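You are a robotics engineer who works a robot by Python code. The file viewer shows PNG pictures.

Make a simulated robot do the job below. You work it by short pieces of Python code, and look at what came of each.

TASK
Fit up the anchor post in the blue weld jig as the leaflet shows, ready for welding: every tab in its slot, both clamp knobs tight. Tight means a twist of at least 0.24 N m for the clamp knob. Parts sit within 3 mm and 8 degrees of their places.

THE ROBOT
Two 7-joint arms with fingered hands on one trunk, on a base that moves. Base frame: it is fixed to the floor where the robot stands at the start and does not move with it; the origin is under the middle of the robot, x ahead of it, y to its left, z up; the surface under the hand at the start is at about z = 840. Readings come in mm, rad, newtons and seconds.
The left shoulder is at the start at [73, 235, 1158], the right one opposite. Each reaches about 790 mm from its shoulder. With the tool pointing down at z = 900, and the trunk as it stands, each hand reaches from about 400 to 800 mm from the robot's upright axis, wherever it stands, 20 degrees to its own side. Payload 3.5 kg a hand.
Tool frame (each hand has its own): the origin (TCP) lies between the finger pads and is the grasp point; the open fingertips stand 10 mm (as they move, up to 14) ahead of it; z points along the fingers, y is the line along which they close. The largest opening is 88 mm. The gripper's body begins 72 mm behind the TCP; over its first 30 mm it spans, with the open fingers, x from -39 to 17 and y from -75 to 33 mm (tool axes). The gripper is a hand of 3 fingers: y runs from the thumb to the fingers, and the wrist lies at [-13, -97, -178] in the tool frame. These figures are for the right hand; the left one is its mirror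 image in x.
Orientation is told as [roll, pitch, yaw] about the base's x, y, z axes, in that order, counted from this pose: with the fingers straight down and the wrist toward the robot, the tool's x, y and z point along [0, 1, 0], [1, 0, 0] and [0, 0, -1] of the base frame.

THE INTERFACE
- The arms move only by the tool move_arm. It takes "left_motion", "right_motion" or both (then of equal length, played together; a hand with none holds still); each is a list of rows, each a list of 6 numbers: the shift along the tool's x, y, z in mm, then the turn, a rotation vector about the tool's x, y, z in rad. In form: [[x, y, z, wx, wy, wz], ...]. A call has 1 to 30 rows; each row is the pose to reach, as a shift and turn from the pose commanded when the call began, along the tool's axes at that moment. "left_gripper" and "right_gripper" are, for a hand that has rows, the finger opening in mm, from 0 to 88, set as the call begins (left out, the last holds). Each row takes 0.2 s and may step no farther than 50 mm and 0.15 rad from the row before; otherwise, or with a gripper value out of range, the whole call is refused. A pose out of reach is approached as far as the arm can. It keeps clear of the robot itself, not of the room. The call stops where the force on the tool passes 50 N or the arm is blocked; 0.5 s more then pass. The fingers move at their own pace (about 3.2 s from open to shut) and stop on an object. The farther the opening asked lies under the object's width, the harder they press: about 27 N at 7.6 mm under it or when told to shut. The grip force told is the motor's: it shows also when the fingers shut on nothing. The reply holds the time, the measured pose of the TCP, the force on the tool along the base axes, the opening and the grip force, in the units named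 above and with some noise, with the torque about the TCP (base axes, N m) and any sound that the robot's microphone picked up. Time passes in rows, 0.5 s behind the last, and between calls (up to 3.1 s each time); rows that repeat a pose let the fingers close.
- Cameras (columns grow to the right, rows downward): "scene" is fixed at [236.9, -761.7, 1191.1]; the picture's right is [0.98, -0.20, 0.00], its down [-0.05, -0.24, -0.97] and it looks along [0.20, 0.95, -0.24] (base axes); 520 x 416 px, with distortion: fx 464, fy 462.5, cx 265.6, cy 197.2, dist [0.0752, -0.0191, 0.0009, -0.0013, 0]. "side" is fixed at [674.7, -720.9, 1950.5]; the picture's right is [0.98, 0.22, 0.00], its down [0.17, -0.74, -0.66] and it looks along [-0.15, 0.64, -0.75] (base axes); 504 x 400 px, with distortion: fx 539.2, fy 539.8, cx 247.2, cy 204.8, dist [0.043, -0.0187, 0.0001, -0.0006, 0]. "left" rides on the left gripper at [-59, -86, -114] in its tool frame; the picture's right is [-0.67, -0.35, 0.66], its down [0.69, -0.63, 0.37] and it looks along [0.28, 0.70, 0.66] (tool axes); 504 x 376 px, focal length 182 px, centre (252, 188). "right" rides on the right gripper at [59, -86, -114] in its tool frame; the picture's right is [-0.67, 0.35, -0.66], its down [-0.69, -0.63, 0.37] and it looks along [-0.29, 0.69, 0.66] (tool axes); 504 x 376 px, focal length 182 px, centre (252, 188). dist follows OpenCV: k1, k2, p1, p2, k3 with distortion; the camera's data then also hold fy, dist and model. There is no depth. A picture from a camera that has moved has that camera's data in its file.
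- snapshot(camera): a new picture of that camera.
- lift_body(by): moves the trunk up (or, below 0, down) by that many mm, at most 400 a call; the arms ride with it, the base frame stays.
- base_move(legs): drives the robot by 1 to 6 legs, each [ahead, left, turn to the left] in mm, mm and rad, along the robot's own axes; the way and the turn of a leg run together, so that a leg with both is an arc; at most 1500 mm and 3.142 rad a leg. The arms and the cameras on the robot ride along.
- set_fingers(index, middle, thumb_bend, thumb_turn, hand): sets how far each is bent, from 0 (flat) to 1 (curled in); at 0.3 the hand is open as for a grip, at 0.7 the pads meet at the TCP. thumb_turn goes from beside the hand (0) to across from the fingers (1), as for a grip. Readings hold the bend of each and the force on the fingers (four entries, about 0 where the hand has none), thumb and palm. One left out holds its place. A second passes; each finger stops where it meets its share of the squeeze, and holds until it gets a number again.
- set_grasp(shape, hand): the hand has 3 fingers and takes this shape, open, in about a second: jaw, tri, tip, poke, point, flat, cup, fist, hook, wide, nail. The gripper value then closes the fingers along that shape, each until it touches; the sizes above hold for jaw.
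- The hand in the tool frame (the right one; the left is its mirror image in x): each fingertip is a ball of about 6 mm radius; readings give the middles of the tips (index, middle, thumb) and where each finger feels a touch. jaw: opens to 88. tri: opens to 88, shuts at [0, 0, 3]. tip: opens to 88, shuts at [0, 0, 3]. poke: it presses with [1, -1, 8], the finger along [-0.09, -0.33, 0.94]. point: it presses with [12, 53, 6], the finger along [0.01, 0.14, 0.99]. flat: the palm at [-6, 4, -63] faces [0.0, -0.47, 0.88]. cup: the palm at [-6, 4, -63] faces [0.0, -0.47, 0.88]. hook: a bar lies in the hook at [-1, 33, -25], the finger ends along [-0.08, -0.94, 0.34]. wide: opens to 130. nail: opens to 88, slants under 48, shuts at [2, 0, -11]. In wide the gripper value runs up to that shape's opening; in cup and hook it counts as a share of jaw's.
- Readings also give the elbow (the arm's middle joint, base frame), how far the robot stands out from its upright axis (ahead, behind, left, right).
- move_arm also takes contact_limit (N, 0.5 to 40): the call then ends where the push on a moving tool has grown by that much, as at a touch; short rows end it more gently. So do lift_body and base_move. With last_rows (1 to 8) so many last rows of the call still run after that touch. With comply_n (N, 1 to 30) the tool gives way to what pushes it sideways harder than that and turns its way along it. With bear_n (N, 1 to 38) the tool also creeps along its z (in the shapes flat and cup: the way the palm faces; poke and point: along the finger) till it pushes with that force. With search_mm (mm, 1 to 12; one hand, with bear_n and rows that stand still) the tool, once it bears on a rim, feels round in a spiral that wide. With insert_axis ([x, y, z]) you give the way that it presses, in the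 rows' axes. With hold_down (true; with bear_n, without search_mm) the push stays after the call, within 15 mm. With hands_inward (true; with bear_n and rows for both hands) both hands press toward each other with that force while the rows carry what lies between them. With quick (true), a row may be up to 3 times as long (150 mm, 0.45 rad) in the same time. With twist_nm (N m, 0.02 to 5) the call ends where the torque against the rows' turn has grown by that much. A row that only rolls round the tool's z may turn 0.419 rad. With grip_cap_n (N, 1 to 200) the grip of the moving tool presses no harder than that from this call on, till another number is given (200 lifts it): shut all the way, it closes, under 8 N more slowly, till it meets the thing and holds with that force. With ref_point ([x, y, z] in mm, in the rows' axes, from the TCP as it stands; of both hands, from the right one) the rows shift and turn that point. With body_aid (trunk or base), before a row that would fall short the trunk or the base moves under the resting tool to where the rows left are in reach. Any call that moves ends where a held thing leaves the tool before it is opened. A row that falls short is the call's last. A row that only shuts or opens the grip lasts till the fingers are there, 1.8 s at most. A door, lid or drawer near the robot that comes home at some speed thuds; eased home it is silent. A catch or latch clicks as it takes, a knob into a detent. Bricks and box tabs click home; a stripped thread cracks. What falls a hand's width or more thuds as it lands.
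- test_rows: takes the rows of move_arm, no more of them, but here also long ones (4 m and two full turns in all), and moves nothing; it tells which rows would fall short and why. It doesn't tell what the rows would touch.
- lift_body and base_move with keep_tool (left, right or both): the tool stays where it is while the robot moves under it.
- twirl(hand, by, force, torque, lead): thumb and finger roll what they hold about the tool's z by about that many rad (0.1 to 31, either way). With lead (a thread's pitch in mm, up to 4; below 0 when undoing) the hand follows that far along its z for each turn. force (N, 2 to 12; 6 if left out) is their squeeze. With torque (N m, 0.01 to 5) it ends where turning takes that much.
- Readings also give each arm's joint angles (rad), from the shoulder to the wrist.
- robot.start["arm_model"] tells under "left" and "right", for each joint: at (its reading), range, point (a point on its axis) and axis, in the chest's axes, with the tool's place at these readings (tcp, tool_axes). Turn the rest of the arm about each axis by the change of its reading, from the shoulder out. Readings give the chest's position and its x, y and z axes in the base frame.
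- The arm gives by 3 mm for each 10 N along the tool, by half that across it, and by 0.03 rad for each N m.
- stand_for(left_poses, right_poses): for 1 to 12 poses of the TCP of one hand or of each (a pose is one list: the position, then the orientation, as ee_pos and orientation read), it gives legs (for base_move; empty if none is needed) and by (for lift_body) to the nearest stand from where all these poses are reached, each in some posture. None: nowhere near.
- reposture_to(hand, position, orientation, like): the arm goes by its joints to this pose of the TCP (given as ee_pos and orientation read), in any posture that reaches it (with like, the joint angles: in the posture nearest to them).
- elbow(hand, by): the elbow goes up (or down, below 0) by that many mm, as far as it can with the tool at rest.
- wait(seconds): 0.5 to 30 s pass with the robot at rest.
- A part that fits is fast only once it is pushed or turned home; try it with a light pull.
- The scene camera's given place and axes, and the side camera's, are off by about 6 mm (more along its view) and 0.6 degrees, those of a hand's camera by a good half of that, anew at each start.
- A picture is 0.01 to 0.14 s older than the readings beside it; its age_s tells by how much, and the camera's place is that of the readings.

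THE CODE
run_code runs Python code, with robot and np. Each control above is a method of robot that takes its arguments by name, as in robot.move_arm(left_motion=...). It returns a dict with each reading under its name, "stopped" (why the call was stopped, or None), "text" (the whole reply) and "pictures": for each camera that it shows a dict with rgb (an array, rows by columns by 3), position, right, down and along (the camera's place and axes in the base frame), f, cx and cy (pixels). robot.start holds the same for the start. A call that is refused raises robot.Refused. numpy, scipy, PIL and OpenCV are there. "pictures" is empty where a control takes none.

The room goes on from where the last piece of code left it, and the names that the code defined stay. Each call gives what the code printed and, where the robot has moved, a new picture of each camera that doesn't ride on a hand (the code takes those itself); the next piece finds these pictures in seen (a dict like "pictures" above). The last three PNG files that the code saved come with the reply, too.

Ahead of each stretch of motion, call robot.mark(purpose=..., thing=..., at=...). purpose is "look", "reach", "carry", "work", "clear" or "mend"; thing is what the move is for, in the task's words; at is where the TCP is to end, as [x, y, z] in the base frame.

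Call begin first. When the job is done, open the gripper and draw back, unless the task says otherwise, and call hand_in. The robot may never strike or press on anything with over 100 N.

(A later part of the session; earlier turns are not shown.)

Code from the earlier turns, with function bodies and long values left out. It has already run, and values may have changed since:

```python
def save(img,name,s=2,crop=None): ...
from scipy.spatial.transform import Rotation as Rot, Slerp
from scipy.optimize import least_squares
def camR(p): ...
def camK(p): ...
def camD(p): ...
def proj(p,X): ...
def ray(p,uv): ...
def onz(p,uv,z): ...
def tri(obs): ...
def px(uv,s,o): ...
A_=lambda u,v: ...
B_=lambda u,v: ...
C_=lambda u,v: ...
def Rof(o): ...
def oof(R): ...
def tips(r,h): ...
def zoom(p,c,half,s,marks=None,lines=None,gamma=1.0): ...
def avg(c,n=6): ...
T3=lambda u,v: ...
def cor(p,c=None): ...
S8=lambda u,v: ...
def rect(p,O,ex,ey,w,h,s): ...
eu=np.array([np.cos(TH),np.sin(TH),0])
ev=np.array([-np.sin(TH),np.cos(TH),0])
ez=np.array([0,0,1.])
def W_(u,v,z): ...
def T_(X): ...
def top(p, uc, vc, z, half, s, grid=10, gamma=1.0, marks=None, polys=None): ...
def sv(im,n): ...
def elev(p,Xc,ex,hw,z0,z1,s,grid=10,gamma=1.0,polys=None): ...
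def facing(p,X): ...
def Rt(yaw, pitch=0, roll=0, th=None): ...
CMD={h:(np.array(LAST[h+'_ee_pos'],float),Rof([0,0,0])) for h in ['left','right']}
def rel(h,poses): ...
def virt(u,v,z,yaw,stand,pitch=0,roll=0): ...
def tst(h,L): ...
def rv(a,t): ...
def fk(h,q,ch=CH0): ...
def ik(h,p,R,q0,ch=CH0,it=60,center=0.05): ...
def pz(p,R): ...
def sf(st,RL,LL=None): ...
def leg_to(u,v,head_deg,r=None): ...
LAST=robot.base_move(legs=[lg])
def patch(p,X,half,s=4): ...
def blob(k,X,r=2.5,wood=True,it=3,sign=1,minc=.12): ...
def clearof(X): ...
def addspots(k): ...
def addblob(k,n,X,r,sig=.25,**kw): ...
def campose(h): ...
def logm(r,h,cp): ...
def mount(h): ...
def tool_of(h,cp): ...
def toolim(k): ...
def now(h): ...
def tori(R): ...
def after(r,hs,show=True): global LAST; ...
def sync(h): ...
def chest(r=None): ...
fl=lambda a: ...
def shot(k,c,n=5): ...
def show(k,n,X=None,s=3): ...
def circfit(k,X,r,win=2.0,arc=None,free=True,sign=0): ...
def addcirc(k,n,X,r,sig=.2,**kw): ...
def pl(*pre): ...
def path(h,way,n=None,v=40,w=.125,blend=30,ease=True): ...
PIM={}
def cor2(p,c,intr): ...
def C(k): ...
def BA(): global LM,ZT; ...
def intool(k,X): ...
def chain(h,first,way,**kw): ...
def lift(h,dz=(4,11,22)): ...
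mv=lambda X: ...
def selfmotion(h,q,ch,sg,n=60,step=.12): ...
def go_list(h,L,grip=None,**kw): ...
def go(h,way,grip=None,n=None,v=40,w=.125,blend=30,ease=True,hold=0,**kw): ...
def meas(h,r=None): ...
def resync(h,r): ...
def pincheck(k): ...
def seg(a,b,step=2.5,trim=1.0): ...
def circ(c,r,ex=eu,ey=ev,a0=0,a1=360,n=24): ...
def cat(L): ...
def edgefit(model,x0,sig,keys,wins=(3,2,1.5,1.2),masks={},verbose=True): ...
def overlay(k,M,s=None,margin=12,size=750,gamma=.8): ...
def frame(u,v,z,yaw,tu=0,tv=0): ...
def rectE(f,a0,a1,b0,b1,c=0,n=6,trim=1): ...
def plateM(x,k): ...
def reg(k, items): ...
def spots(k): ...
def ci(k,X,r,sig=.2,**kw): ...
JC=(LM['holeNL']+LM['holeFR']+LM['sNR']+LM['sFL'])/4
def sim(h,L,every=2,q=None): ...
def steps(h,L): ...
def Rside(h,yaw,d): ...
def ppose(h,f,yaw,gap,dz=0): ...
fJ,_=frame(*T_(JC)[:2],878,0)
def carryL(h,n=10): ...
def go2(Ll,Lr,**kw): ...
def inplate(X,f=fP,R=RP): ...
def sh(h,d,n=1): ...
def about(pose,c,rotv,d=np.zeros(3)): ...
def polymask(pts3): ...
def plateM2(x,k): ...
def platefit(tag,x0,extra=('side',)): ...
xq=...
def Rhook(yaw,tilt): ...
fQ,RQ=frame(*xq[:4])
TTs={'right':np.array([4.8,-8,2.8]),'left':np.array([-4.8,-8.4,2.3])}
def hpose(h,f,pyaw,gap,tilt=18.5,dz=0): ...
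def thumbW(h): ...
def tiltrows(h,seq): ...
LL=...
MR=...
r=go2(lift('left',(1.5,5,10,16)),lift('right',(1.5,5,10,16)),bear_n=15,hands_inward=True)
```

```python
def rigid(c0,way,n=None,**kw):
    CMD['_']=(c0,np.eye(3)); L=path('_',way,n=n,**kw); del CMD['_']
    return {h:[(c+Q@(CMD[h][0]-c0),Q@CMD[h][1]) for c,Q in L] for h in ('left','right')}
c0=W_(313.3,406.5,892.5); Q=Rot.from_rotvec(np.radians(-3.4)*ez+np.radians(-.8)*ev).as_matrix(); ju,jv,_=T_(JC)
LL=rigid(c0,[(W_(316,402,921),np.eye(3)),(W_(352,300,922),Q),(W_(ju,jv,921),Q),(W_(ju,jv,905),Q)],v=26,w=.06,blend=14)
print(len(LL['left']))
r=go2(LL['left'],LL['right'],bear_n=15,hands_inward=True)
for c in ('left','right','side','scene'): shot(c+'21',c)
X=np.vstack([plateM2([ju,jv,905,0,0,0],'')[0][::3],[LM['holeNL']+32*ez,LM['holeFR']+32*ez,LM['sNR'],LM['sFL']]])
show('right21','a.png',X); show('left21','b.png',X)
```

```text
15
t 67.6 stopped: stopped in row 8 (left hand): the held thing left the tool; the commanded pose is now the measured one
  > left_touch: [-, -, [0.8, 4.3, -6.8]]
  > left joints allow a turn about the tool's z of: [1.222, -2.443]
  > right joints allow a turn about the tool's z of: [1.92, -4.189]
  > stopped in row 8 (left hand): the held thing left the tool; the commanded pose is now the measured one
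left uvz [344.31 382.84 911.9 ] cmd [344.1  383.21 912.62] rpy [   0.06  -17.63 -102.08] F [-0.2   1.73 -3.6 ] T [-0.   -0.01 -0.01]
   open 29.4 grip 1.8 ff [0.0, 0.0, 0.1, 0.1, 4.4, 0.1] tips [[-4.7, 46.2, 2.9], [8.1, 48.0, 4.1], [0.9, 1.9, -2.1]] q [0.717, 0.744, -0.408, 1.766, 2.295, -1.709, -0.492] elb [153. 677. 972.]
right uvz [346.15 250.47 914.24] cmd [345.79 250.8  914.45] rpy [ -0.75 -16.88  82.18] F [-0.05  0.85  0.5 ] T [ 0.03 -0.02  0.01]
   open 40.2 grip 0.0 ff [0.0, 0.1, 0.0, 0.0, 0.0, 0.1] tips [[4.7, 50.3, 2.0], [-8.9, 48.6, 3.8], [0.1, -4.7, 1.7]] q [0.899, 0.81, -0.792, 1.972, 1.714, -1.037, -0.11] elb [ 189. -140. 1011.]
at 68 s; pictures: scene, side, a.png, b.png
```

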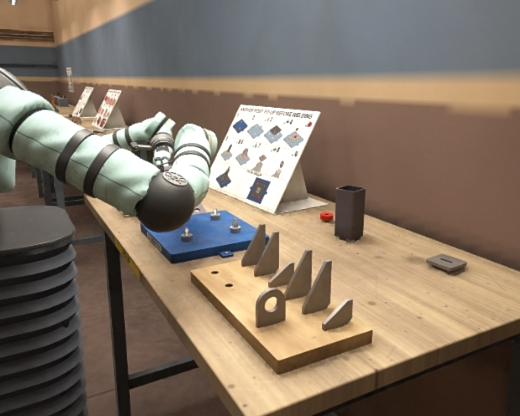

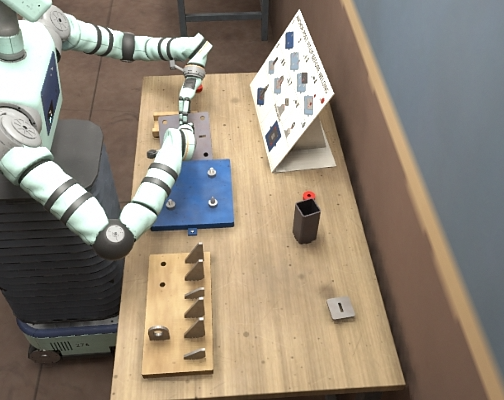

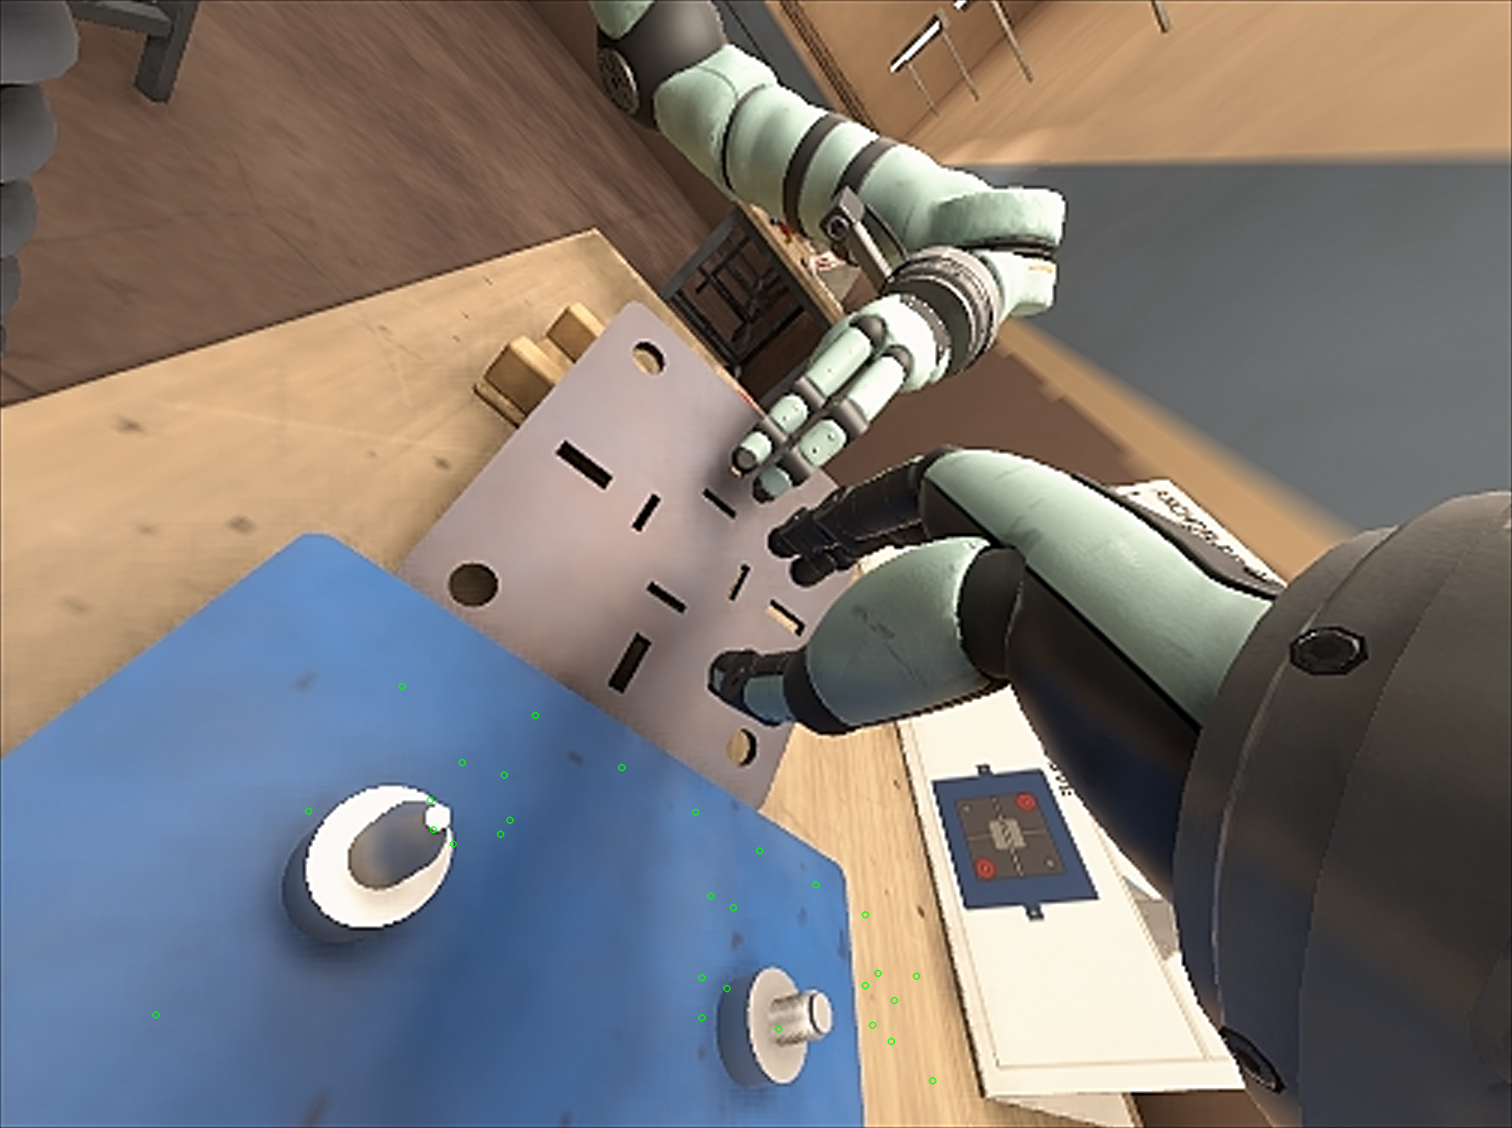

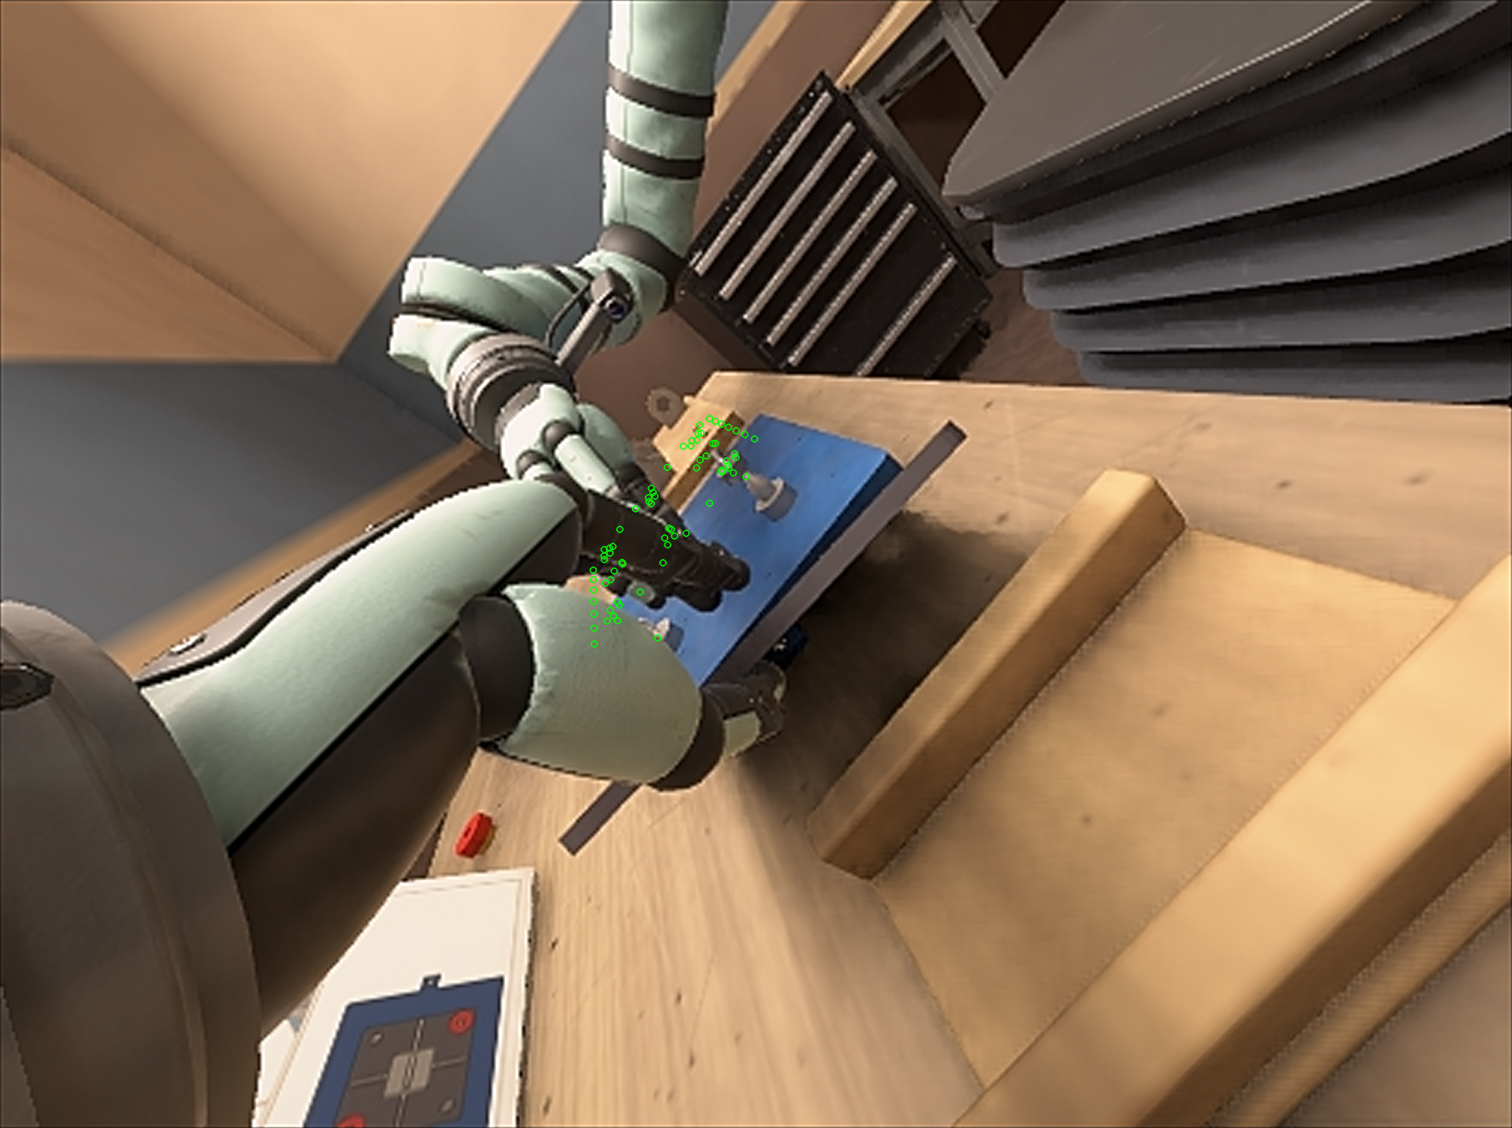

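```python
print(LAST['text'][-900:])
k='right21'
reg(k,spots(k)+[ci(k,LM['holeNL']+12.3*ez,12,arc=(60,330),win=3),ci(k,LM['sFL'],12,arc=(40,320),win=3)])
obs=[((-56,56,0),(648,357)),((-56,-56,0),(473,584)),((56,-56,0),(741,747)),((-51,0,0),(583,464)),((0,-51,0),(630,663)),((51,0,0),(785,617))]
def rr(x):
    f,_=frame(*x); return np.concatenate([proj(C(k),f(*a))-T3(*b) for a,b in obs]+[proj(C('left21'),f(-73,73,0))-T3(947,421),proj(C('left21'),f(73,73,0))-T3(558,839)])
s=least_squares(rr,[345,320,880,0,28,0]); print(s.x,s.fun)
x21=edgefit(plateM2,s.x,[3,3,3,2,2,2],['right21','side21'],masks={'right21':MR})
for n,uv in dict(b1nr=(1108,469),b1nl=(1150,475),b1fr=(806,822),b1fl=(822,858),b2fr=(985,1088),b2nr=(1500,562),b2l=(1110,1128),b2l2=(1512,700)).items(): print(n,T_(onz(C('left21'),T3(*uv),870)))
sv(np.hstack([top(C('left21'),300,420,870,(85,75),5.5),top(C('right21'),330,290,846,(85,65),5.5)]),'a.png')
sv(np.hstack([overlay(kk,plateM2(x21,kk)) for kk in ['right21','side21']]),'b.png')
f21,R21=frame(*x21)
for a in [(-75,-75,-6),(0,-75,-6),(75,-75,-6),(0,-75,0),(0,75,-6),(0,75,0)]: print(a,T_(f21(*a)))
p,R=meas('left'); print(inplate(p+np.array(LAST['left_fingertips']+[LAST['left_touch'][2]])@R.T,f21,R21))
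print('jig edge',T_(onz(C('right21'),T3(560,682),859.6)))
```

```text
5, 1.73]
right_force: [-0.3, 0.8, 0.5]
right_torque: [0.03, -0.01, 0.01]
right_opening: 40.2
right_grasp_force: 0.0
right_shape: fingers
right_bend: [0.3, 0.31, 0.73, 1.0]
right_finger forces: [0.0, 0.1, 0.0, 0.0, 0.0, 0.1]
right_fingertips: [[4.7, 50.3, 2.0], [-8.9, 48.6, 3.8], [0.1, -4.7, 1.7]]
right_joint angles: [0.899, 0.81, -0.792, 1.972, 1.714, -1.037, -0.11]
right_elbow: [222.0, -78.4, 1010.9]
left joints allow a turn about the tool's z of: [1.222, -2.443]
right joints allow a turn about the tool's z of: [1.92, -4.189]
trunk travel left (down, up): [-226.0, 229.0]
robot x, y, heading: [-163.6, 227.0, 0.298]
stands out: [534.0, 262.0, 488.0, 477.0]
chest position: [-148.6, 235.9, 1148.2]
chest axes: [[0.9458, 0.2916, -0.1429], [-0.2949, 0.9555, -0.0016], [0.1361, 0.0437, 0.9897]]
stopped in row 8 (left hand): the held thing left the tool; the commanded pose is now the measured one
reg right21 2 [ 0.44 -1.53 -0.51] [ 0.03 -0.05 -0.12] rms 0.76
[338.21 318.23 888.91   1.91  32.25  -3.8 ] [ 0.44 -1.08 -0.42  0.61  0.01  0.05  0.27  0.06 -0.42 -0.08  0.62  0.03  0.18  0.25  0.11  0.16]
fit [338.63 319.14 888.1    1.51  30.82  -4.04] sd [0.06 0.16 0.12 0.09 0.15 0.2 ] n [118, 135] med px 0.2
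b1nr [236.89 377.78 870.  ]
b1nl [236.18 390.18 870.  ]
b1fr [373.53 378.7  870.  ]
b1fl [373.82 391.99 870.  ]
b2fr [363.52 452.74 870.  ]
b2nr [239.29 453.23 870.  ]
b2l [347.92 466.92 870.  ]
b2l2 [260.19 464.85 870.  ]
(-75, -75, -6) [267.64 257.48 838.67]
(0, -75, -6) [342.4  257.78 844.72]
(75, -75, -6) [417.15 258.09 850.76]
(0, -75, 0) [341.99 254.71 849.85]
(0, 75, -6) [335.68 386.64 921.21]
(0, 75, 0) [335.27 383.57 926.35]
[[ -5.74  36.42  19.45]
 [  6.24  31.54  20.57]
 [  8.37  67.07 -10.22]
 [  8.5   69.03  -5.32]]
jig edge [321.75 254.16 859.6 ]
at 68 s; pictures: a.png, b.png
```

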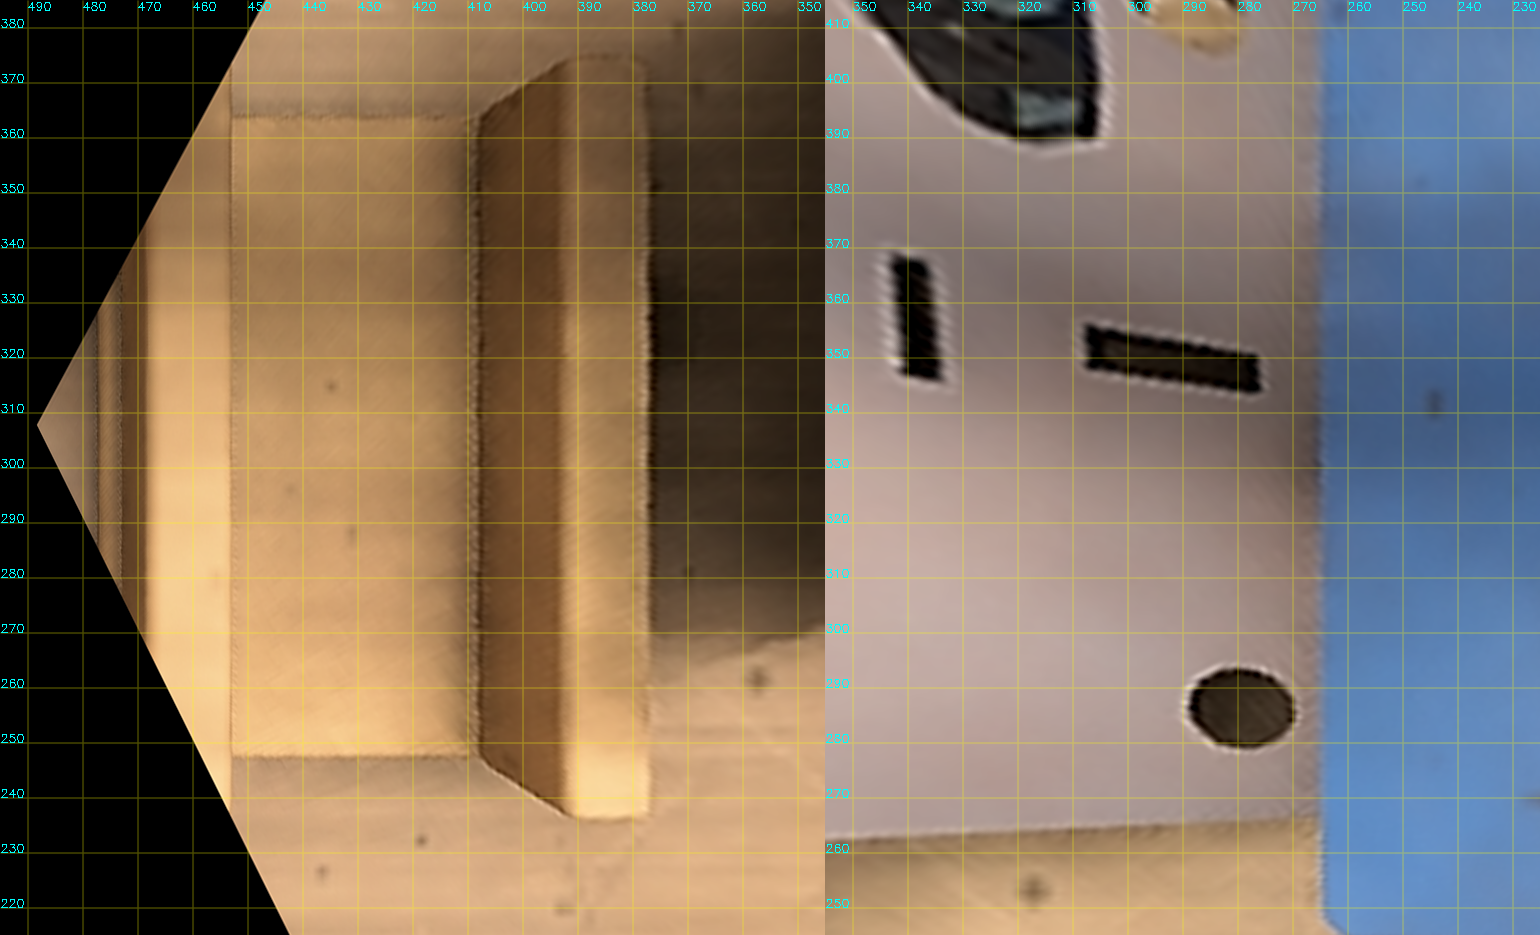

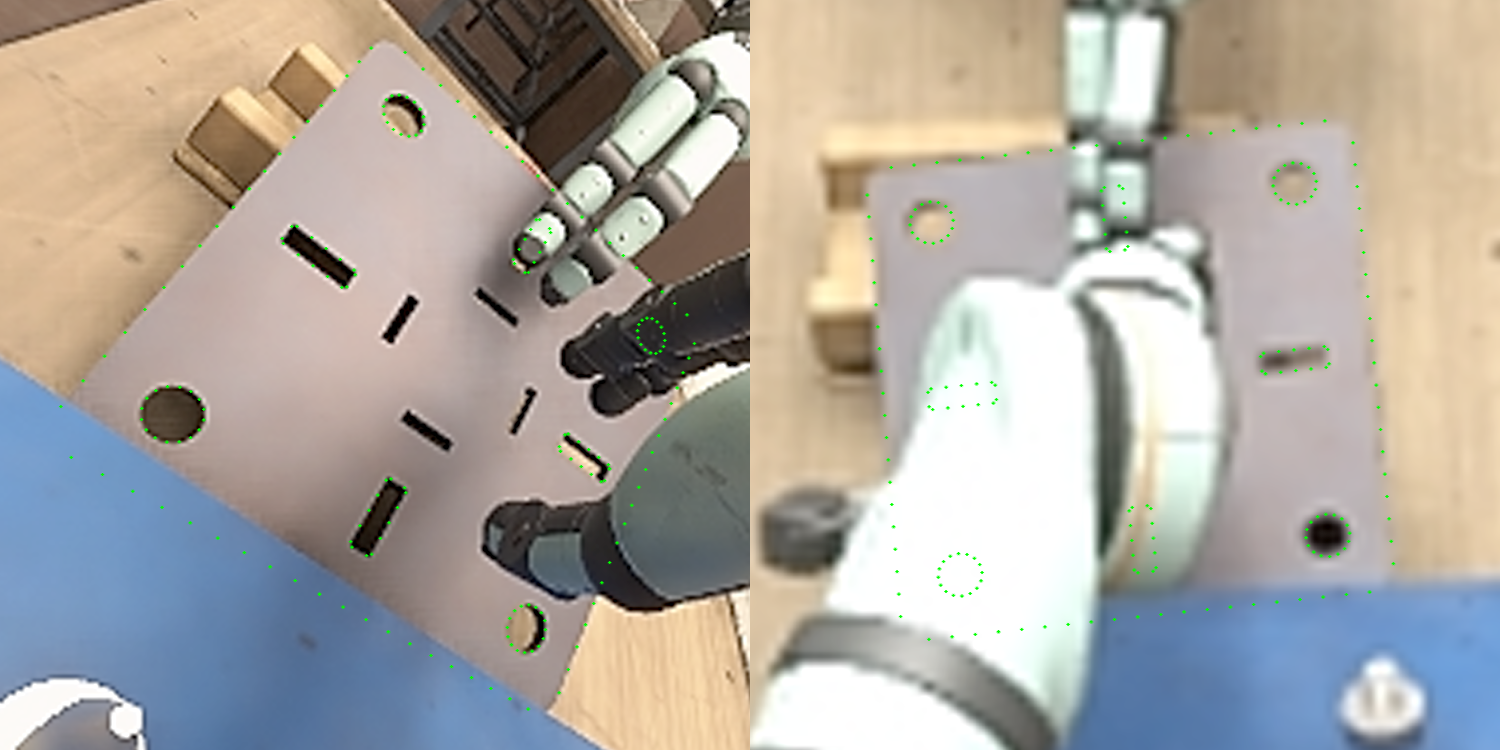

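```python
print(LAST['left_bend'])
robot.mark(purpose='mend',thing='base plate',at=fl(W_(340,470,872)))
CMD['left']=meas('left'); CMD['right']=meas('right')
d=-R21[:,1]
r=go_list('left',[(CMD['left'][0]+d*a,CMD['left'][1]) for a in (2,4.5,6)],grip_cap_n=9)
p,R=meas('left'); print(inplate(p+np.array(LAST['left_fingertips'])@R.T,f21,R21), LAST['left_bend'])
```

```text
[0.33, 0.3, 0.75, 1.0]
t 68.5 stopped: None
  > left_touch: [-, -, [1.3, 2.1, -8.5]]
  > left joints allow a turn about the tool's z of: [1.222, -2.443]
left uvz [342.97 378.84 909.24] cmd [344.3  378.2  908.59] rpy [   0.13  -17.57 -102.2 ] F [ 0.66  2.52 -3.4 ] T [-0.    0.03 -0.05]
   open 29.9 grip 2.2 ff [0.0, 0.0, 0.0, 0.0, 4.3, 0.0] tips [[-4.7, 46.2, 2.9], [8.1, 48.0, 4.1], [1.1, 1.6, -2.3]] q [0.719, 0.731, -0.415, 1.763, 2.281, -1.702, -0.494] elb [156. 673. 968.]
[[-7.24 31.37 20.03]
 [ 4.73 26.48 21.16]
 [ 7.18 62.32 -9.71]] [0.33, 0.3, 0.76, 1.0]
at 68 s; pictures: scene, side
```

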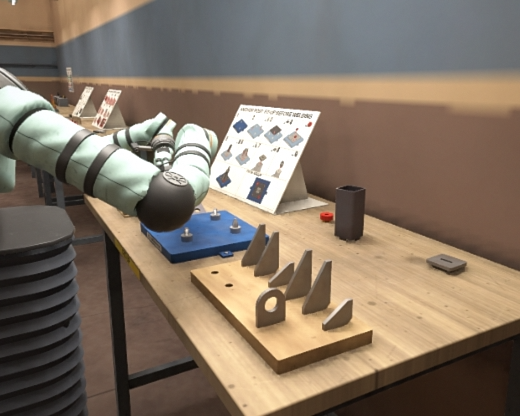

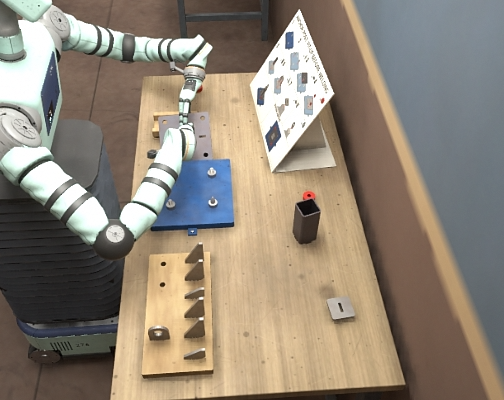

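```python
r=robot.set_fingers(hand='left',index=.62,middle=.62,thumb_bend=.8); after(r,['left']); print(r['left_bend'])
p,R=meas('left'); print(inplate(p+np.array(LAST['left_fingertips'])@R.T,f21,R21))
shot('right22','right'); shot('side22','side'); PIM['right22']=PIM['right21']
x22=edgefit(plateM2,x21,[3,3,3,2,2,2],['right22','side22'],masks={'right22':MR})
sv(np.hstack([overlay(kk,plateM2(x22,kk)) for kk in ['right22','side22']]),'b.png')
```

```text
t 69.8 stopped: None
  > left_mean force: [0.37, 3.45, -2.16]
  > left_touch: [[-6.1, 26.8, 9.2], [9.3, 24.0, 8.4], [-0.4, 1.4, -11.0]]
  > right_mean force: [0.14, 0.0, -0.38]
left uvz [344.2  379.14 909.97] cmd [344.3  378.2  908.59] rpy [   0.1   -17.77 -102.15] F [ 2.11  2.8  -0.4 ] T [-0.12 -0.01 -0.03]
   open 13.6 grip 4.8 ff [1.8, 1.1, 0.0, 0.0, 6.8, 0.0] tips [[-6.1, 30.6, 5.4], [10.1, 27.8, 4.1], [-1.8, 2.5, -1.2]] q [0.719, 0.73, -0.415, 1.759, 2.283, -1.702, -0.496] elb [155. 674. 971.]
[0.45, 0.49, 0.75, 1.0]
[[ -4.45  39.71   6.44]
 [ 12.01  38.84   5.92]
 [  5.71  61.48 -10.13]]
fit [338.38 320.54 889.39   1.39  30.47  -3.39] sd [0.06 0.18 0.13 0.1  0.18 0.24] n [115, 148] med px 0.2
at 70 s; pictures: scene, side, b.png
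```

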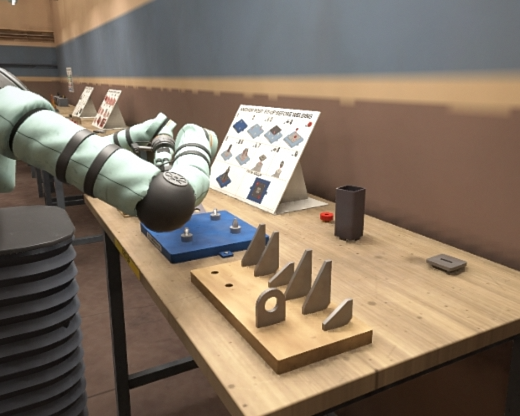

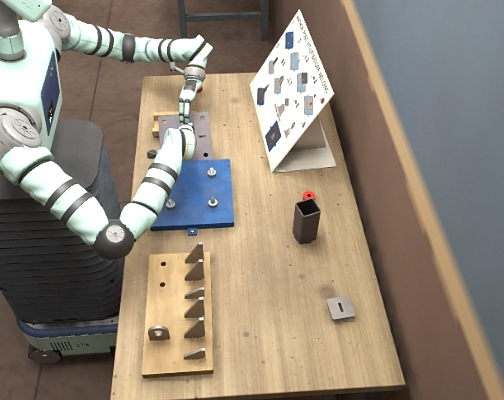

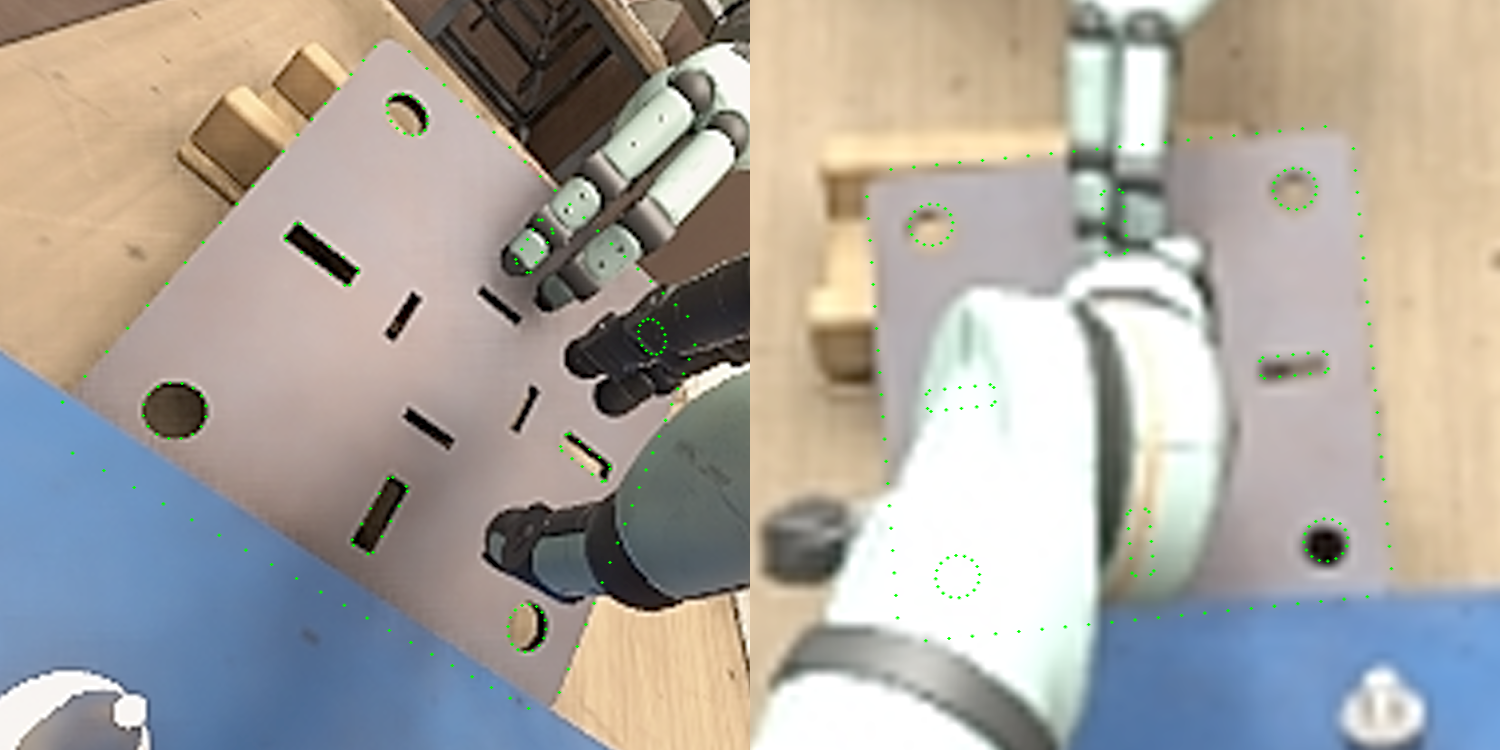

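```python
P0L=CMD['left']; low0=W_(342,258,845); a0=30.6
def dragpose(v,z,a,extra=0):
    p,R=about(P0L,low0,np.radians(a-a0)*eu,W_(0,v-258,z-845))
    if extra: p,R=about((p,R),p+R@np.array([-1,2,-2.]),-np.radians(extra)*eu)
    return p,R
L=[dragpose(258+42*t,845-5*t,30.6+5*t) for t in (.05,.15,.27,.39,.51,.63,.75,.87,1)]
r=go_list('left',L,contact_limit=12)
def fit2(tag,x0):
    shot('right'+tag,'right'); shot('side'+tag,'side'); PIM['right'+tag]=PIM['right21']; ks=['right'+tag,'side'+tag]
    x=edgefit(plateM2,x0,[4,5,4,3,3,3],ks,wins=(7,5,4,3,2,1.5),masks={'right'+tag:MR})
    sv(np.hstack([overlay(kk,plateM2(x,kk)) for kk in ks]),'b.png')
    f,R_=frame(*x); p,R=meas('left'); print(inplate(p+np.array(LAST['left_fingertips'])@R.T,f,R_),'low edge',T_(f(0,-75,-6)),'high',T_(f(0,75,-6)))
    return x
def xof(v,z,a,u=338.5,yaw=1.4):
    a_=np.radians(a); return np.array([u,v+75*np.cos(a_)-6*np.sin(a_),z+75*np.sin(a_)+6*np.cos(a_),yaw,a,0])
x23=fit2('23',xof(299,840,35.6))
```

```text
t 71.7 stopped: stopped in row 8 (left hand): the held thing left the tool; the commanded pose is now the measured one
  > left joints allow a turn about the tool's z of: [1.047, -2.443]
  > stopped in row 8 (left hand): the held thing left the tool; the commanded pose is now the measured one
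left uvz [343.94 405.71 913.9 ] cmd [343.63 406.04 913.85] rpy [  -0.48  -13.84 -101.79] F [ 0.06 -1.17  0.8 ] T [ 0.02 -0.02  0.01]
   open 4.2 grip 0.0 ff [0.0, 0.1, 0.1, 0.0, 0.0, 0.0] tips [[-4.4, 25.1, 5.7], [9.4, 22.8, 5.4], [-2.8, 9.8, -4.3]] q [0.733, 0.81, -0.417, 1.773, 2.321, -1.742, -0.471] elb [154. 693. 986.]
fit [341.39 345.38 902.31   0.11  23.86  -5.85] sd [0.19 0.65 0.42 0.22 0.33 0.47] n [45, 84] med px 0.48
[[-6.82 38.26 -2.76]
 [ 7.06 37.24 -4.23]
 [-1.38 55.7  -4.46]] low edge [343.7  279.21 866.58] high [340.26 416.4  927.12]
at 72 s; pictures: scene, side, b.png
```

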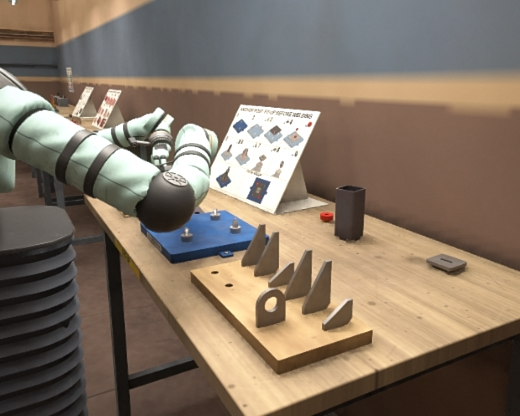

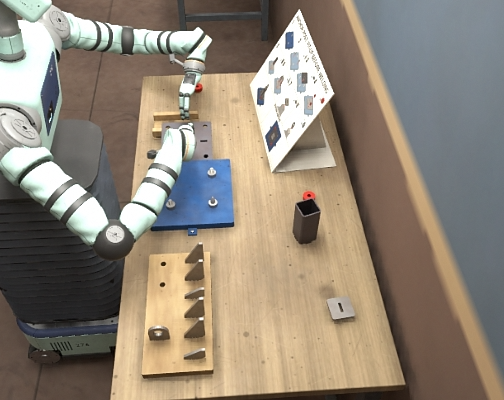

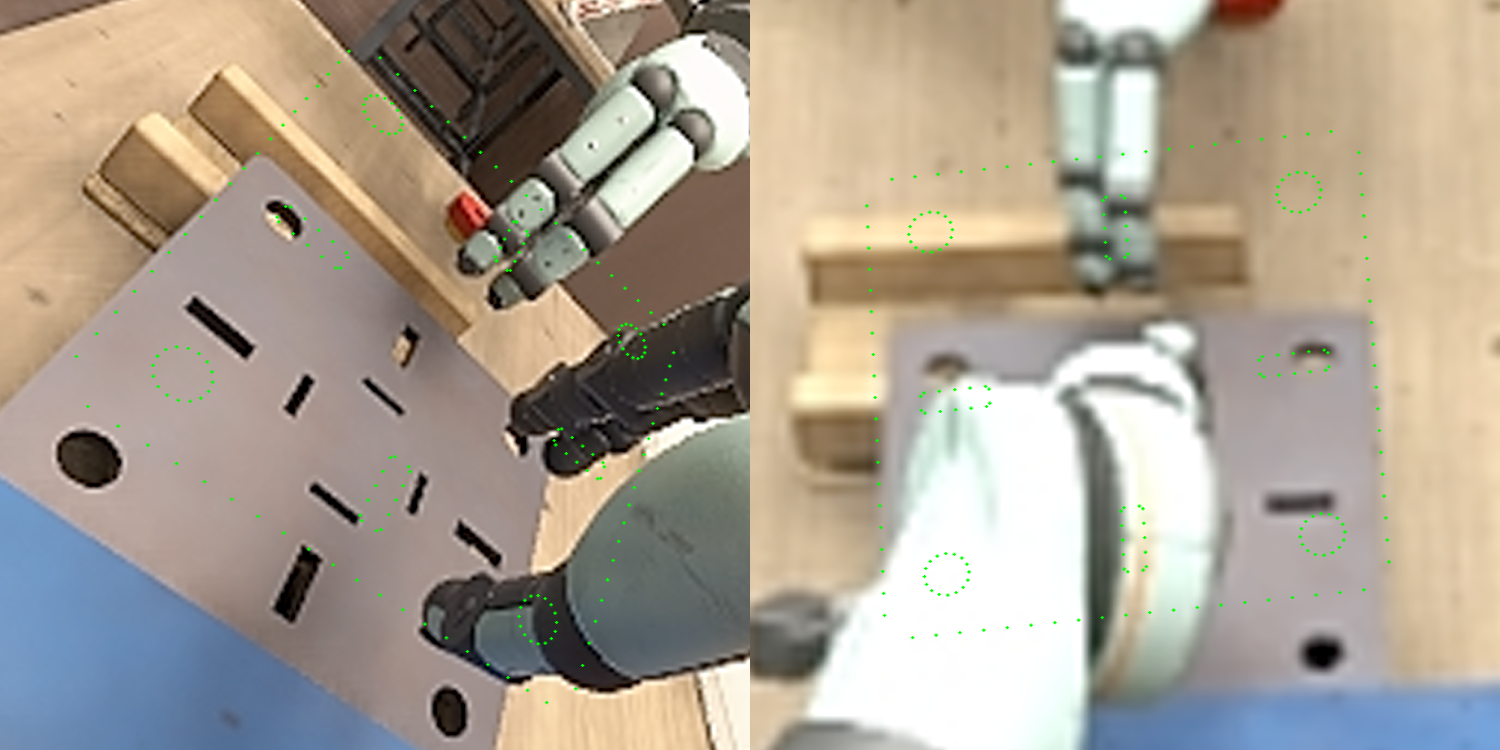

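```python
x23=edgefit(plateM2,xof(256,846,11)+[0,0,0,0,0,0],[4,5,4,3,3,3],['right23','side23'],wins=(7,5,4,3,2,1.5),masks={'right23':MR})
shot('left23','left')
f23,R23=frame(*x23)
for a in [(-75,-75,-6),(0,-75,-6),(75,-75,-6),(0,75,-6),(-56,56,0),(56,56,0)]: print(a,T_(f23(*a)))
sv(np.hstack([overlay(kk,plateM2(x23,kk)) for kk in ['right23','side23']]),'b.png')
show('left23','a.png',np.vstack([plateM2(x23,'')[0][::2],[W_(u,v,870) for u in (236,374) for v in (378,392,453,467)]]))
```

```text
fit [340.08 330.05 866.2   -0.26  10.29   0.04] sd [0.06 0.2  0.13 0.08 0.09 0.13] n [125, 127] med px 0.2
(-75, -75, -6) [264.73 257.66 847.02]
(0, -75, -6) [339.73 257.33 846.9 ]
(75, -75, -6) [414.72 257.   846.78]
(0, 75, -6) [340.42 404.92 873.69]
(-56, 56, 0) [284.34 385.4  876.29]
(56, 56, 0) [396.34 384.91 876.11]
at 72 s; pictures: b.png, a.png
```

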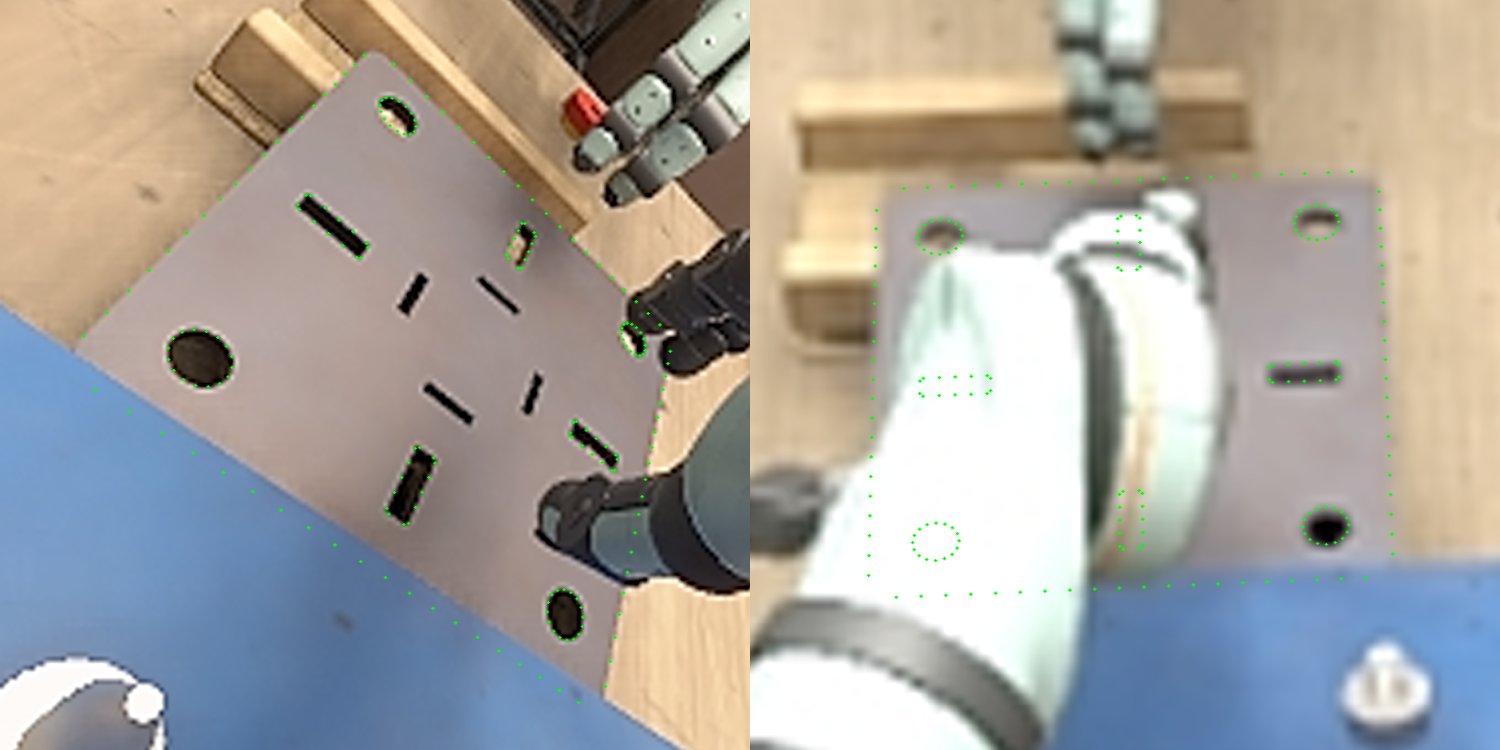

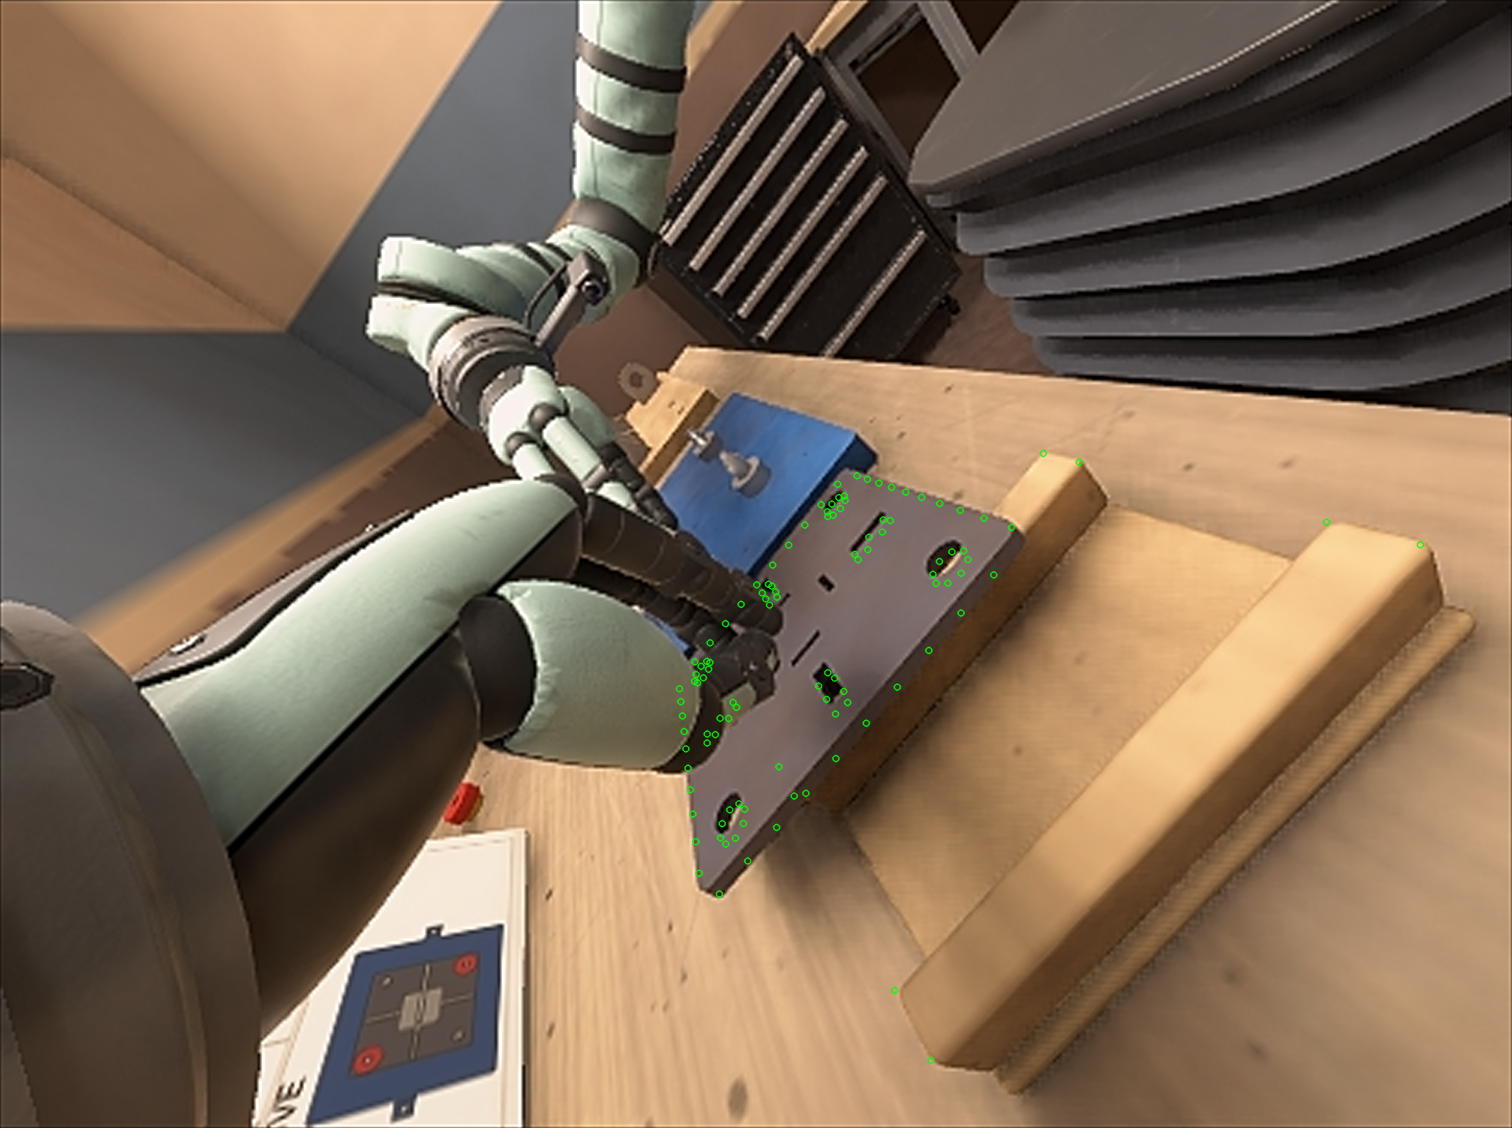

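```python
r=robot.set_grasp(hand='left',shape='poke'); after(r,['left'])
CMD['left']=meas('left')
HN=W_(284.3,384.5,876.2); Rk=Rt(-72,-3)
tip=np.array([-1,1,2.5])
r=go('left',[(HN+14*ez-Rk@tip,Rk)],grip_cap_n=200)
shot('left24','left'); shot('right24','right'); PIM['right24']=PIM['right21']
p,R=meas('left'); print(T_(p+np.array(r['left_fingertips'])@R.T))
show('left24','a.png',circ(HN,6.6,R23[:,0],R23[:,1],n=8)[0]); show('right24','b.png',circ(HN,6.6,R23[:,0],R23[:,1],n=8)[0])
```

```text
t 73.3 stopped: None
left uvz [343.7  405.56 913.89] cmd [343.63 406.04 913.85] rpy [  -0.5   -13.84 -101.81] F [-0.75 -0.4   0.6 ] T [ 0.02 -0.04  0.  ]
   open 0.0 grip 0.1 ff [0.0, 0.1, 0.0, 0.0, 0.0, 0.0] tips [[-2.5, 2.2, 3.2], [8.5, -3.1, -35.3], [-10.0, 2.1, -31.8]] q [0.733, 0.81, -0.417, 1.773, 2.321, -1.742, -0.471] elb [154. 693. 986.]
t 75.1 stopped: None
  > left joints allow a turn about the tool's z of: [4.538, -1.396]
left uvz [286.78 385.63 892.56] cmd [284.9  385.88 892.64] rpy [  0.21  -2.78 -71.69] F [-0.07  0.12  0.3 ] T [-0.   -0.01  0.01]
   open 0.0 grip 0.1 ff [0.0, 0.0, 0.0, 0.0, 0.0, 0.0] tips [[-2.1, -2.4, 1.4], [6.9, -2.9, -40.4], [-5.4, -1.6, -34.3]] q [0.56, 0.878, -0.482, 2.276, 1.641, -1.51, 0.26] elb [108. 714. 972.]
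[[283.1  387.3  890.85]
 [290.68 392.47 932.62]
 [279.53 387.09 926.54]]
at 75 s; pictures: scene, side, a.png, b.png
```

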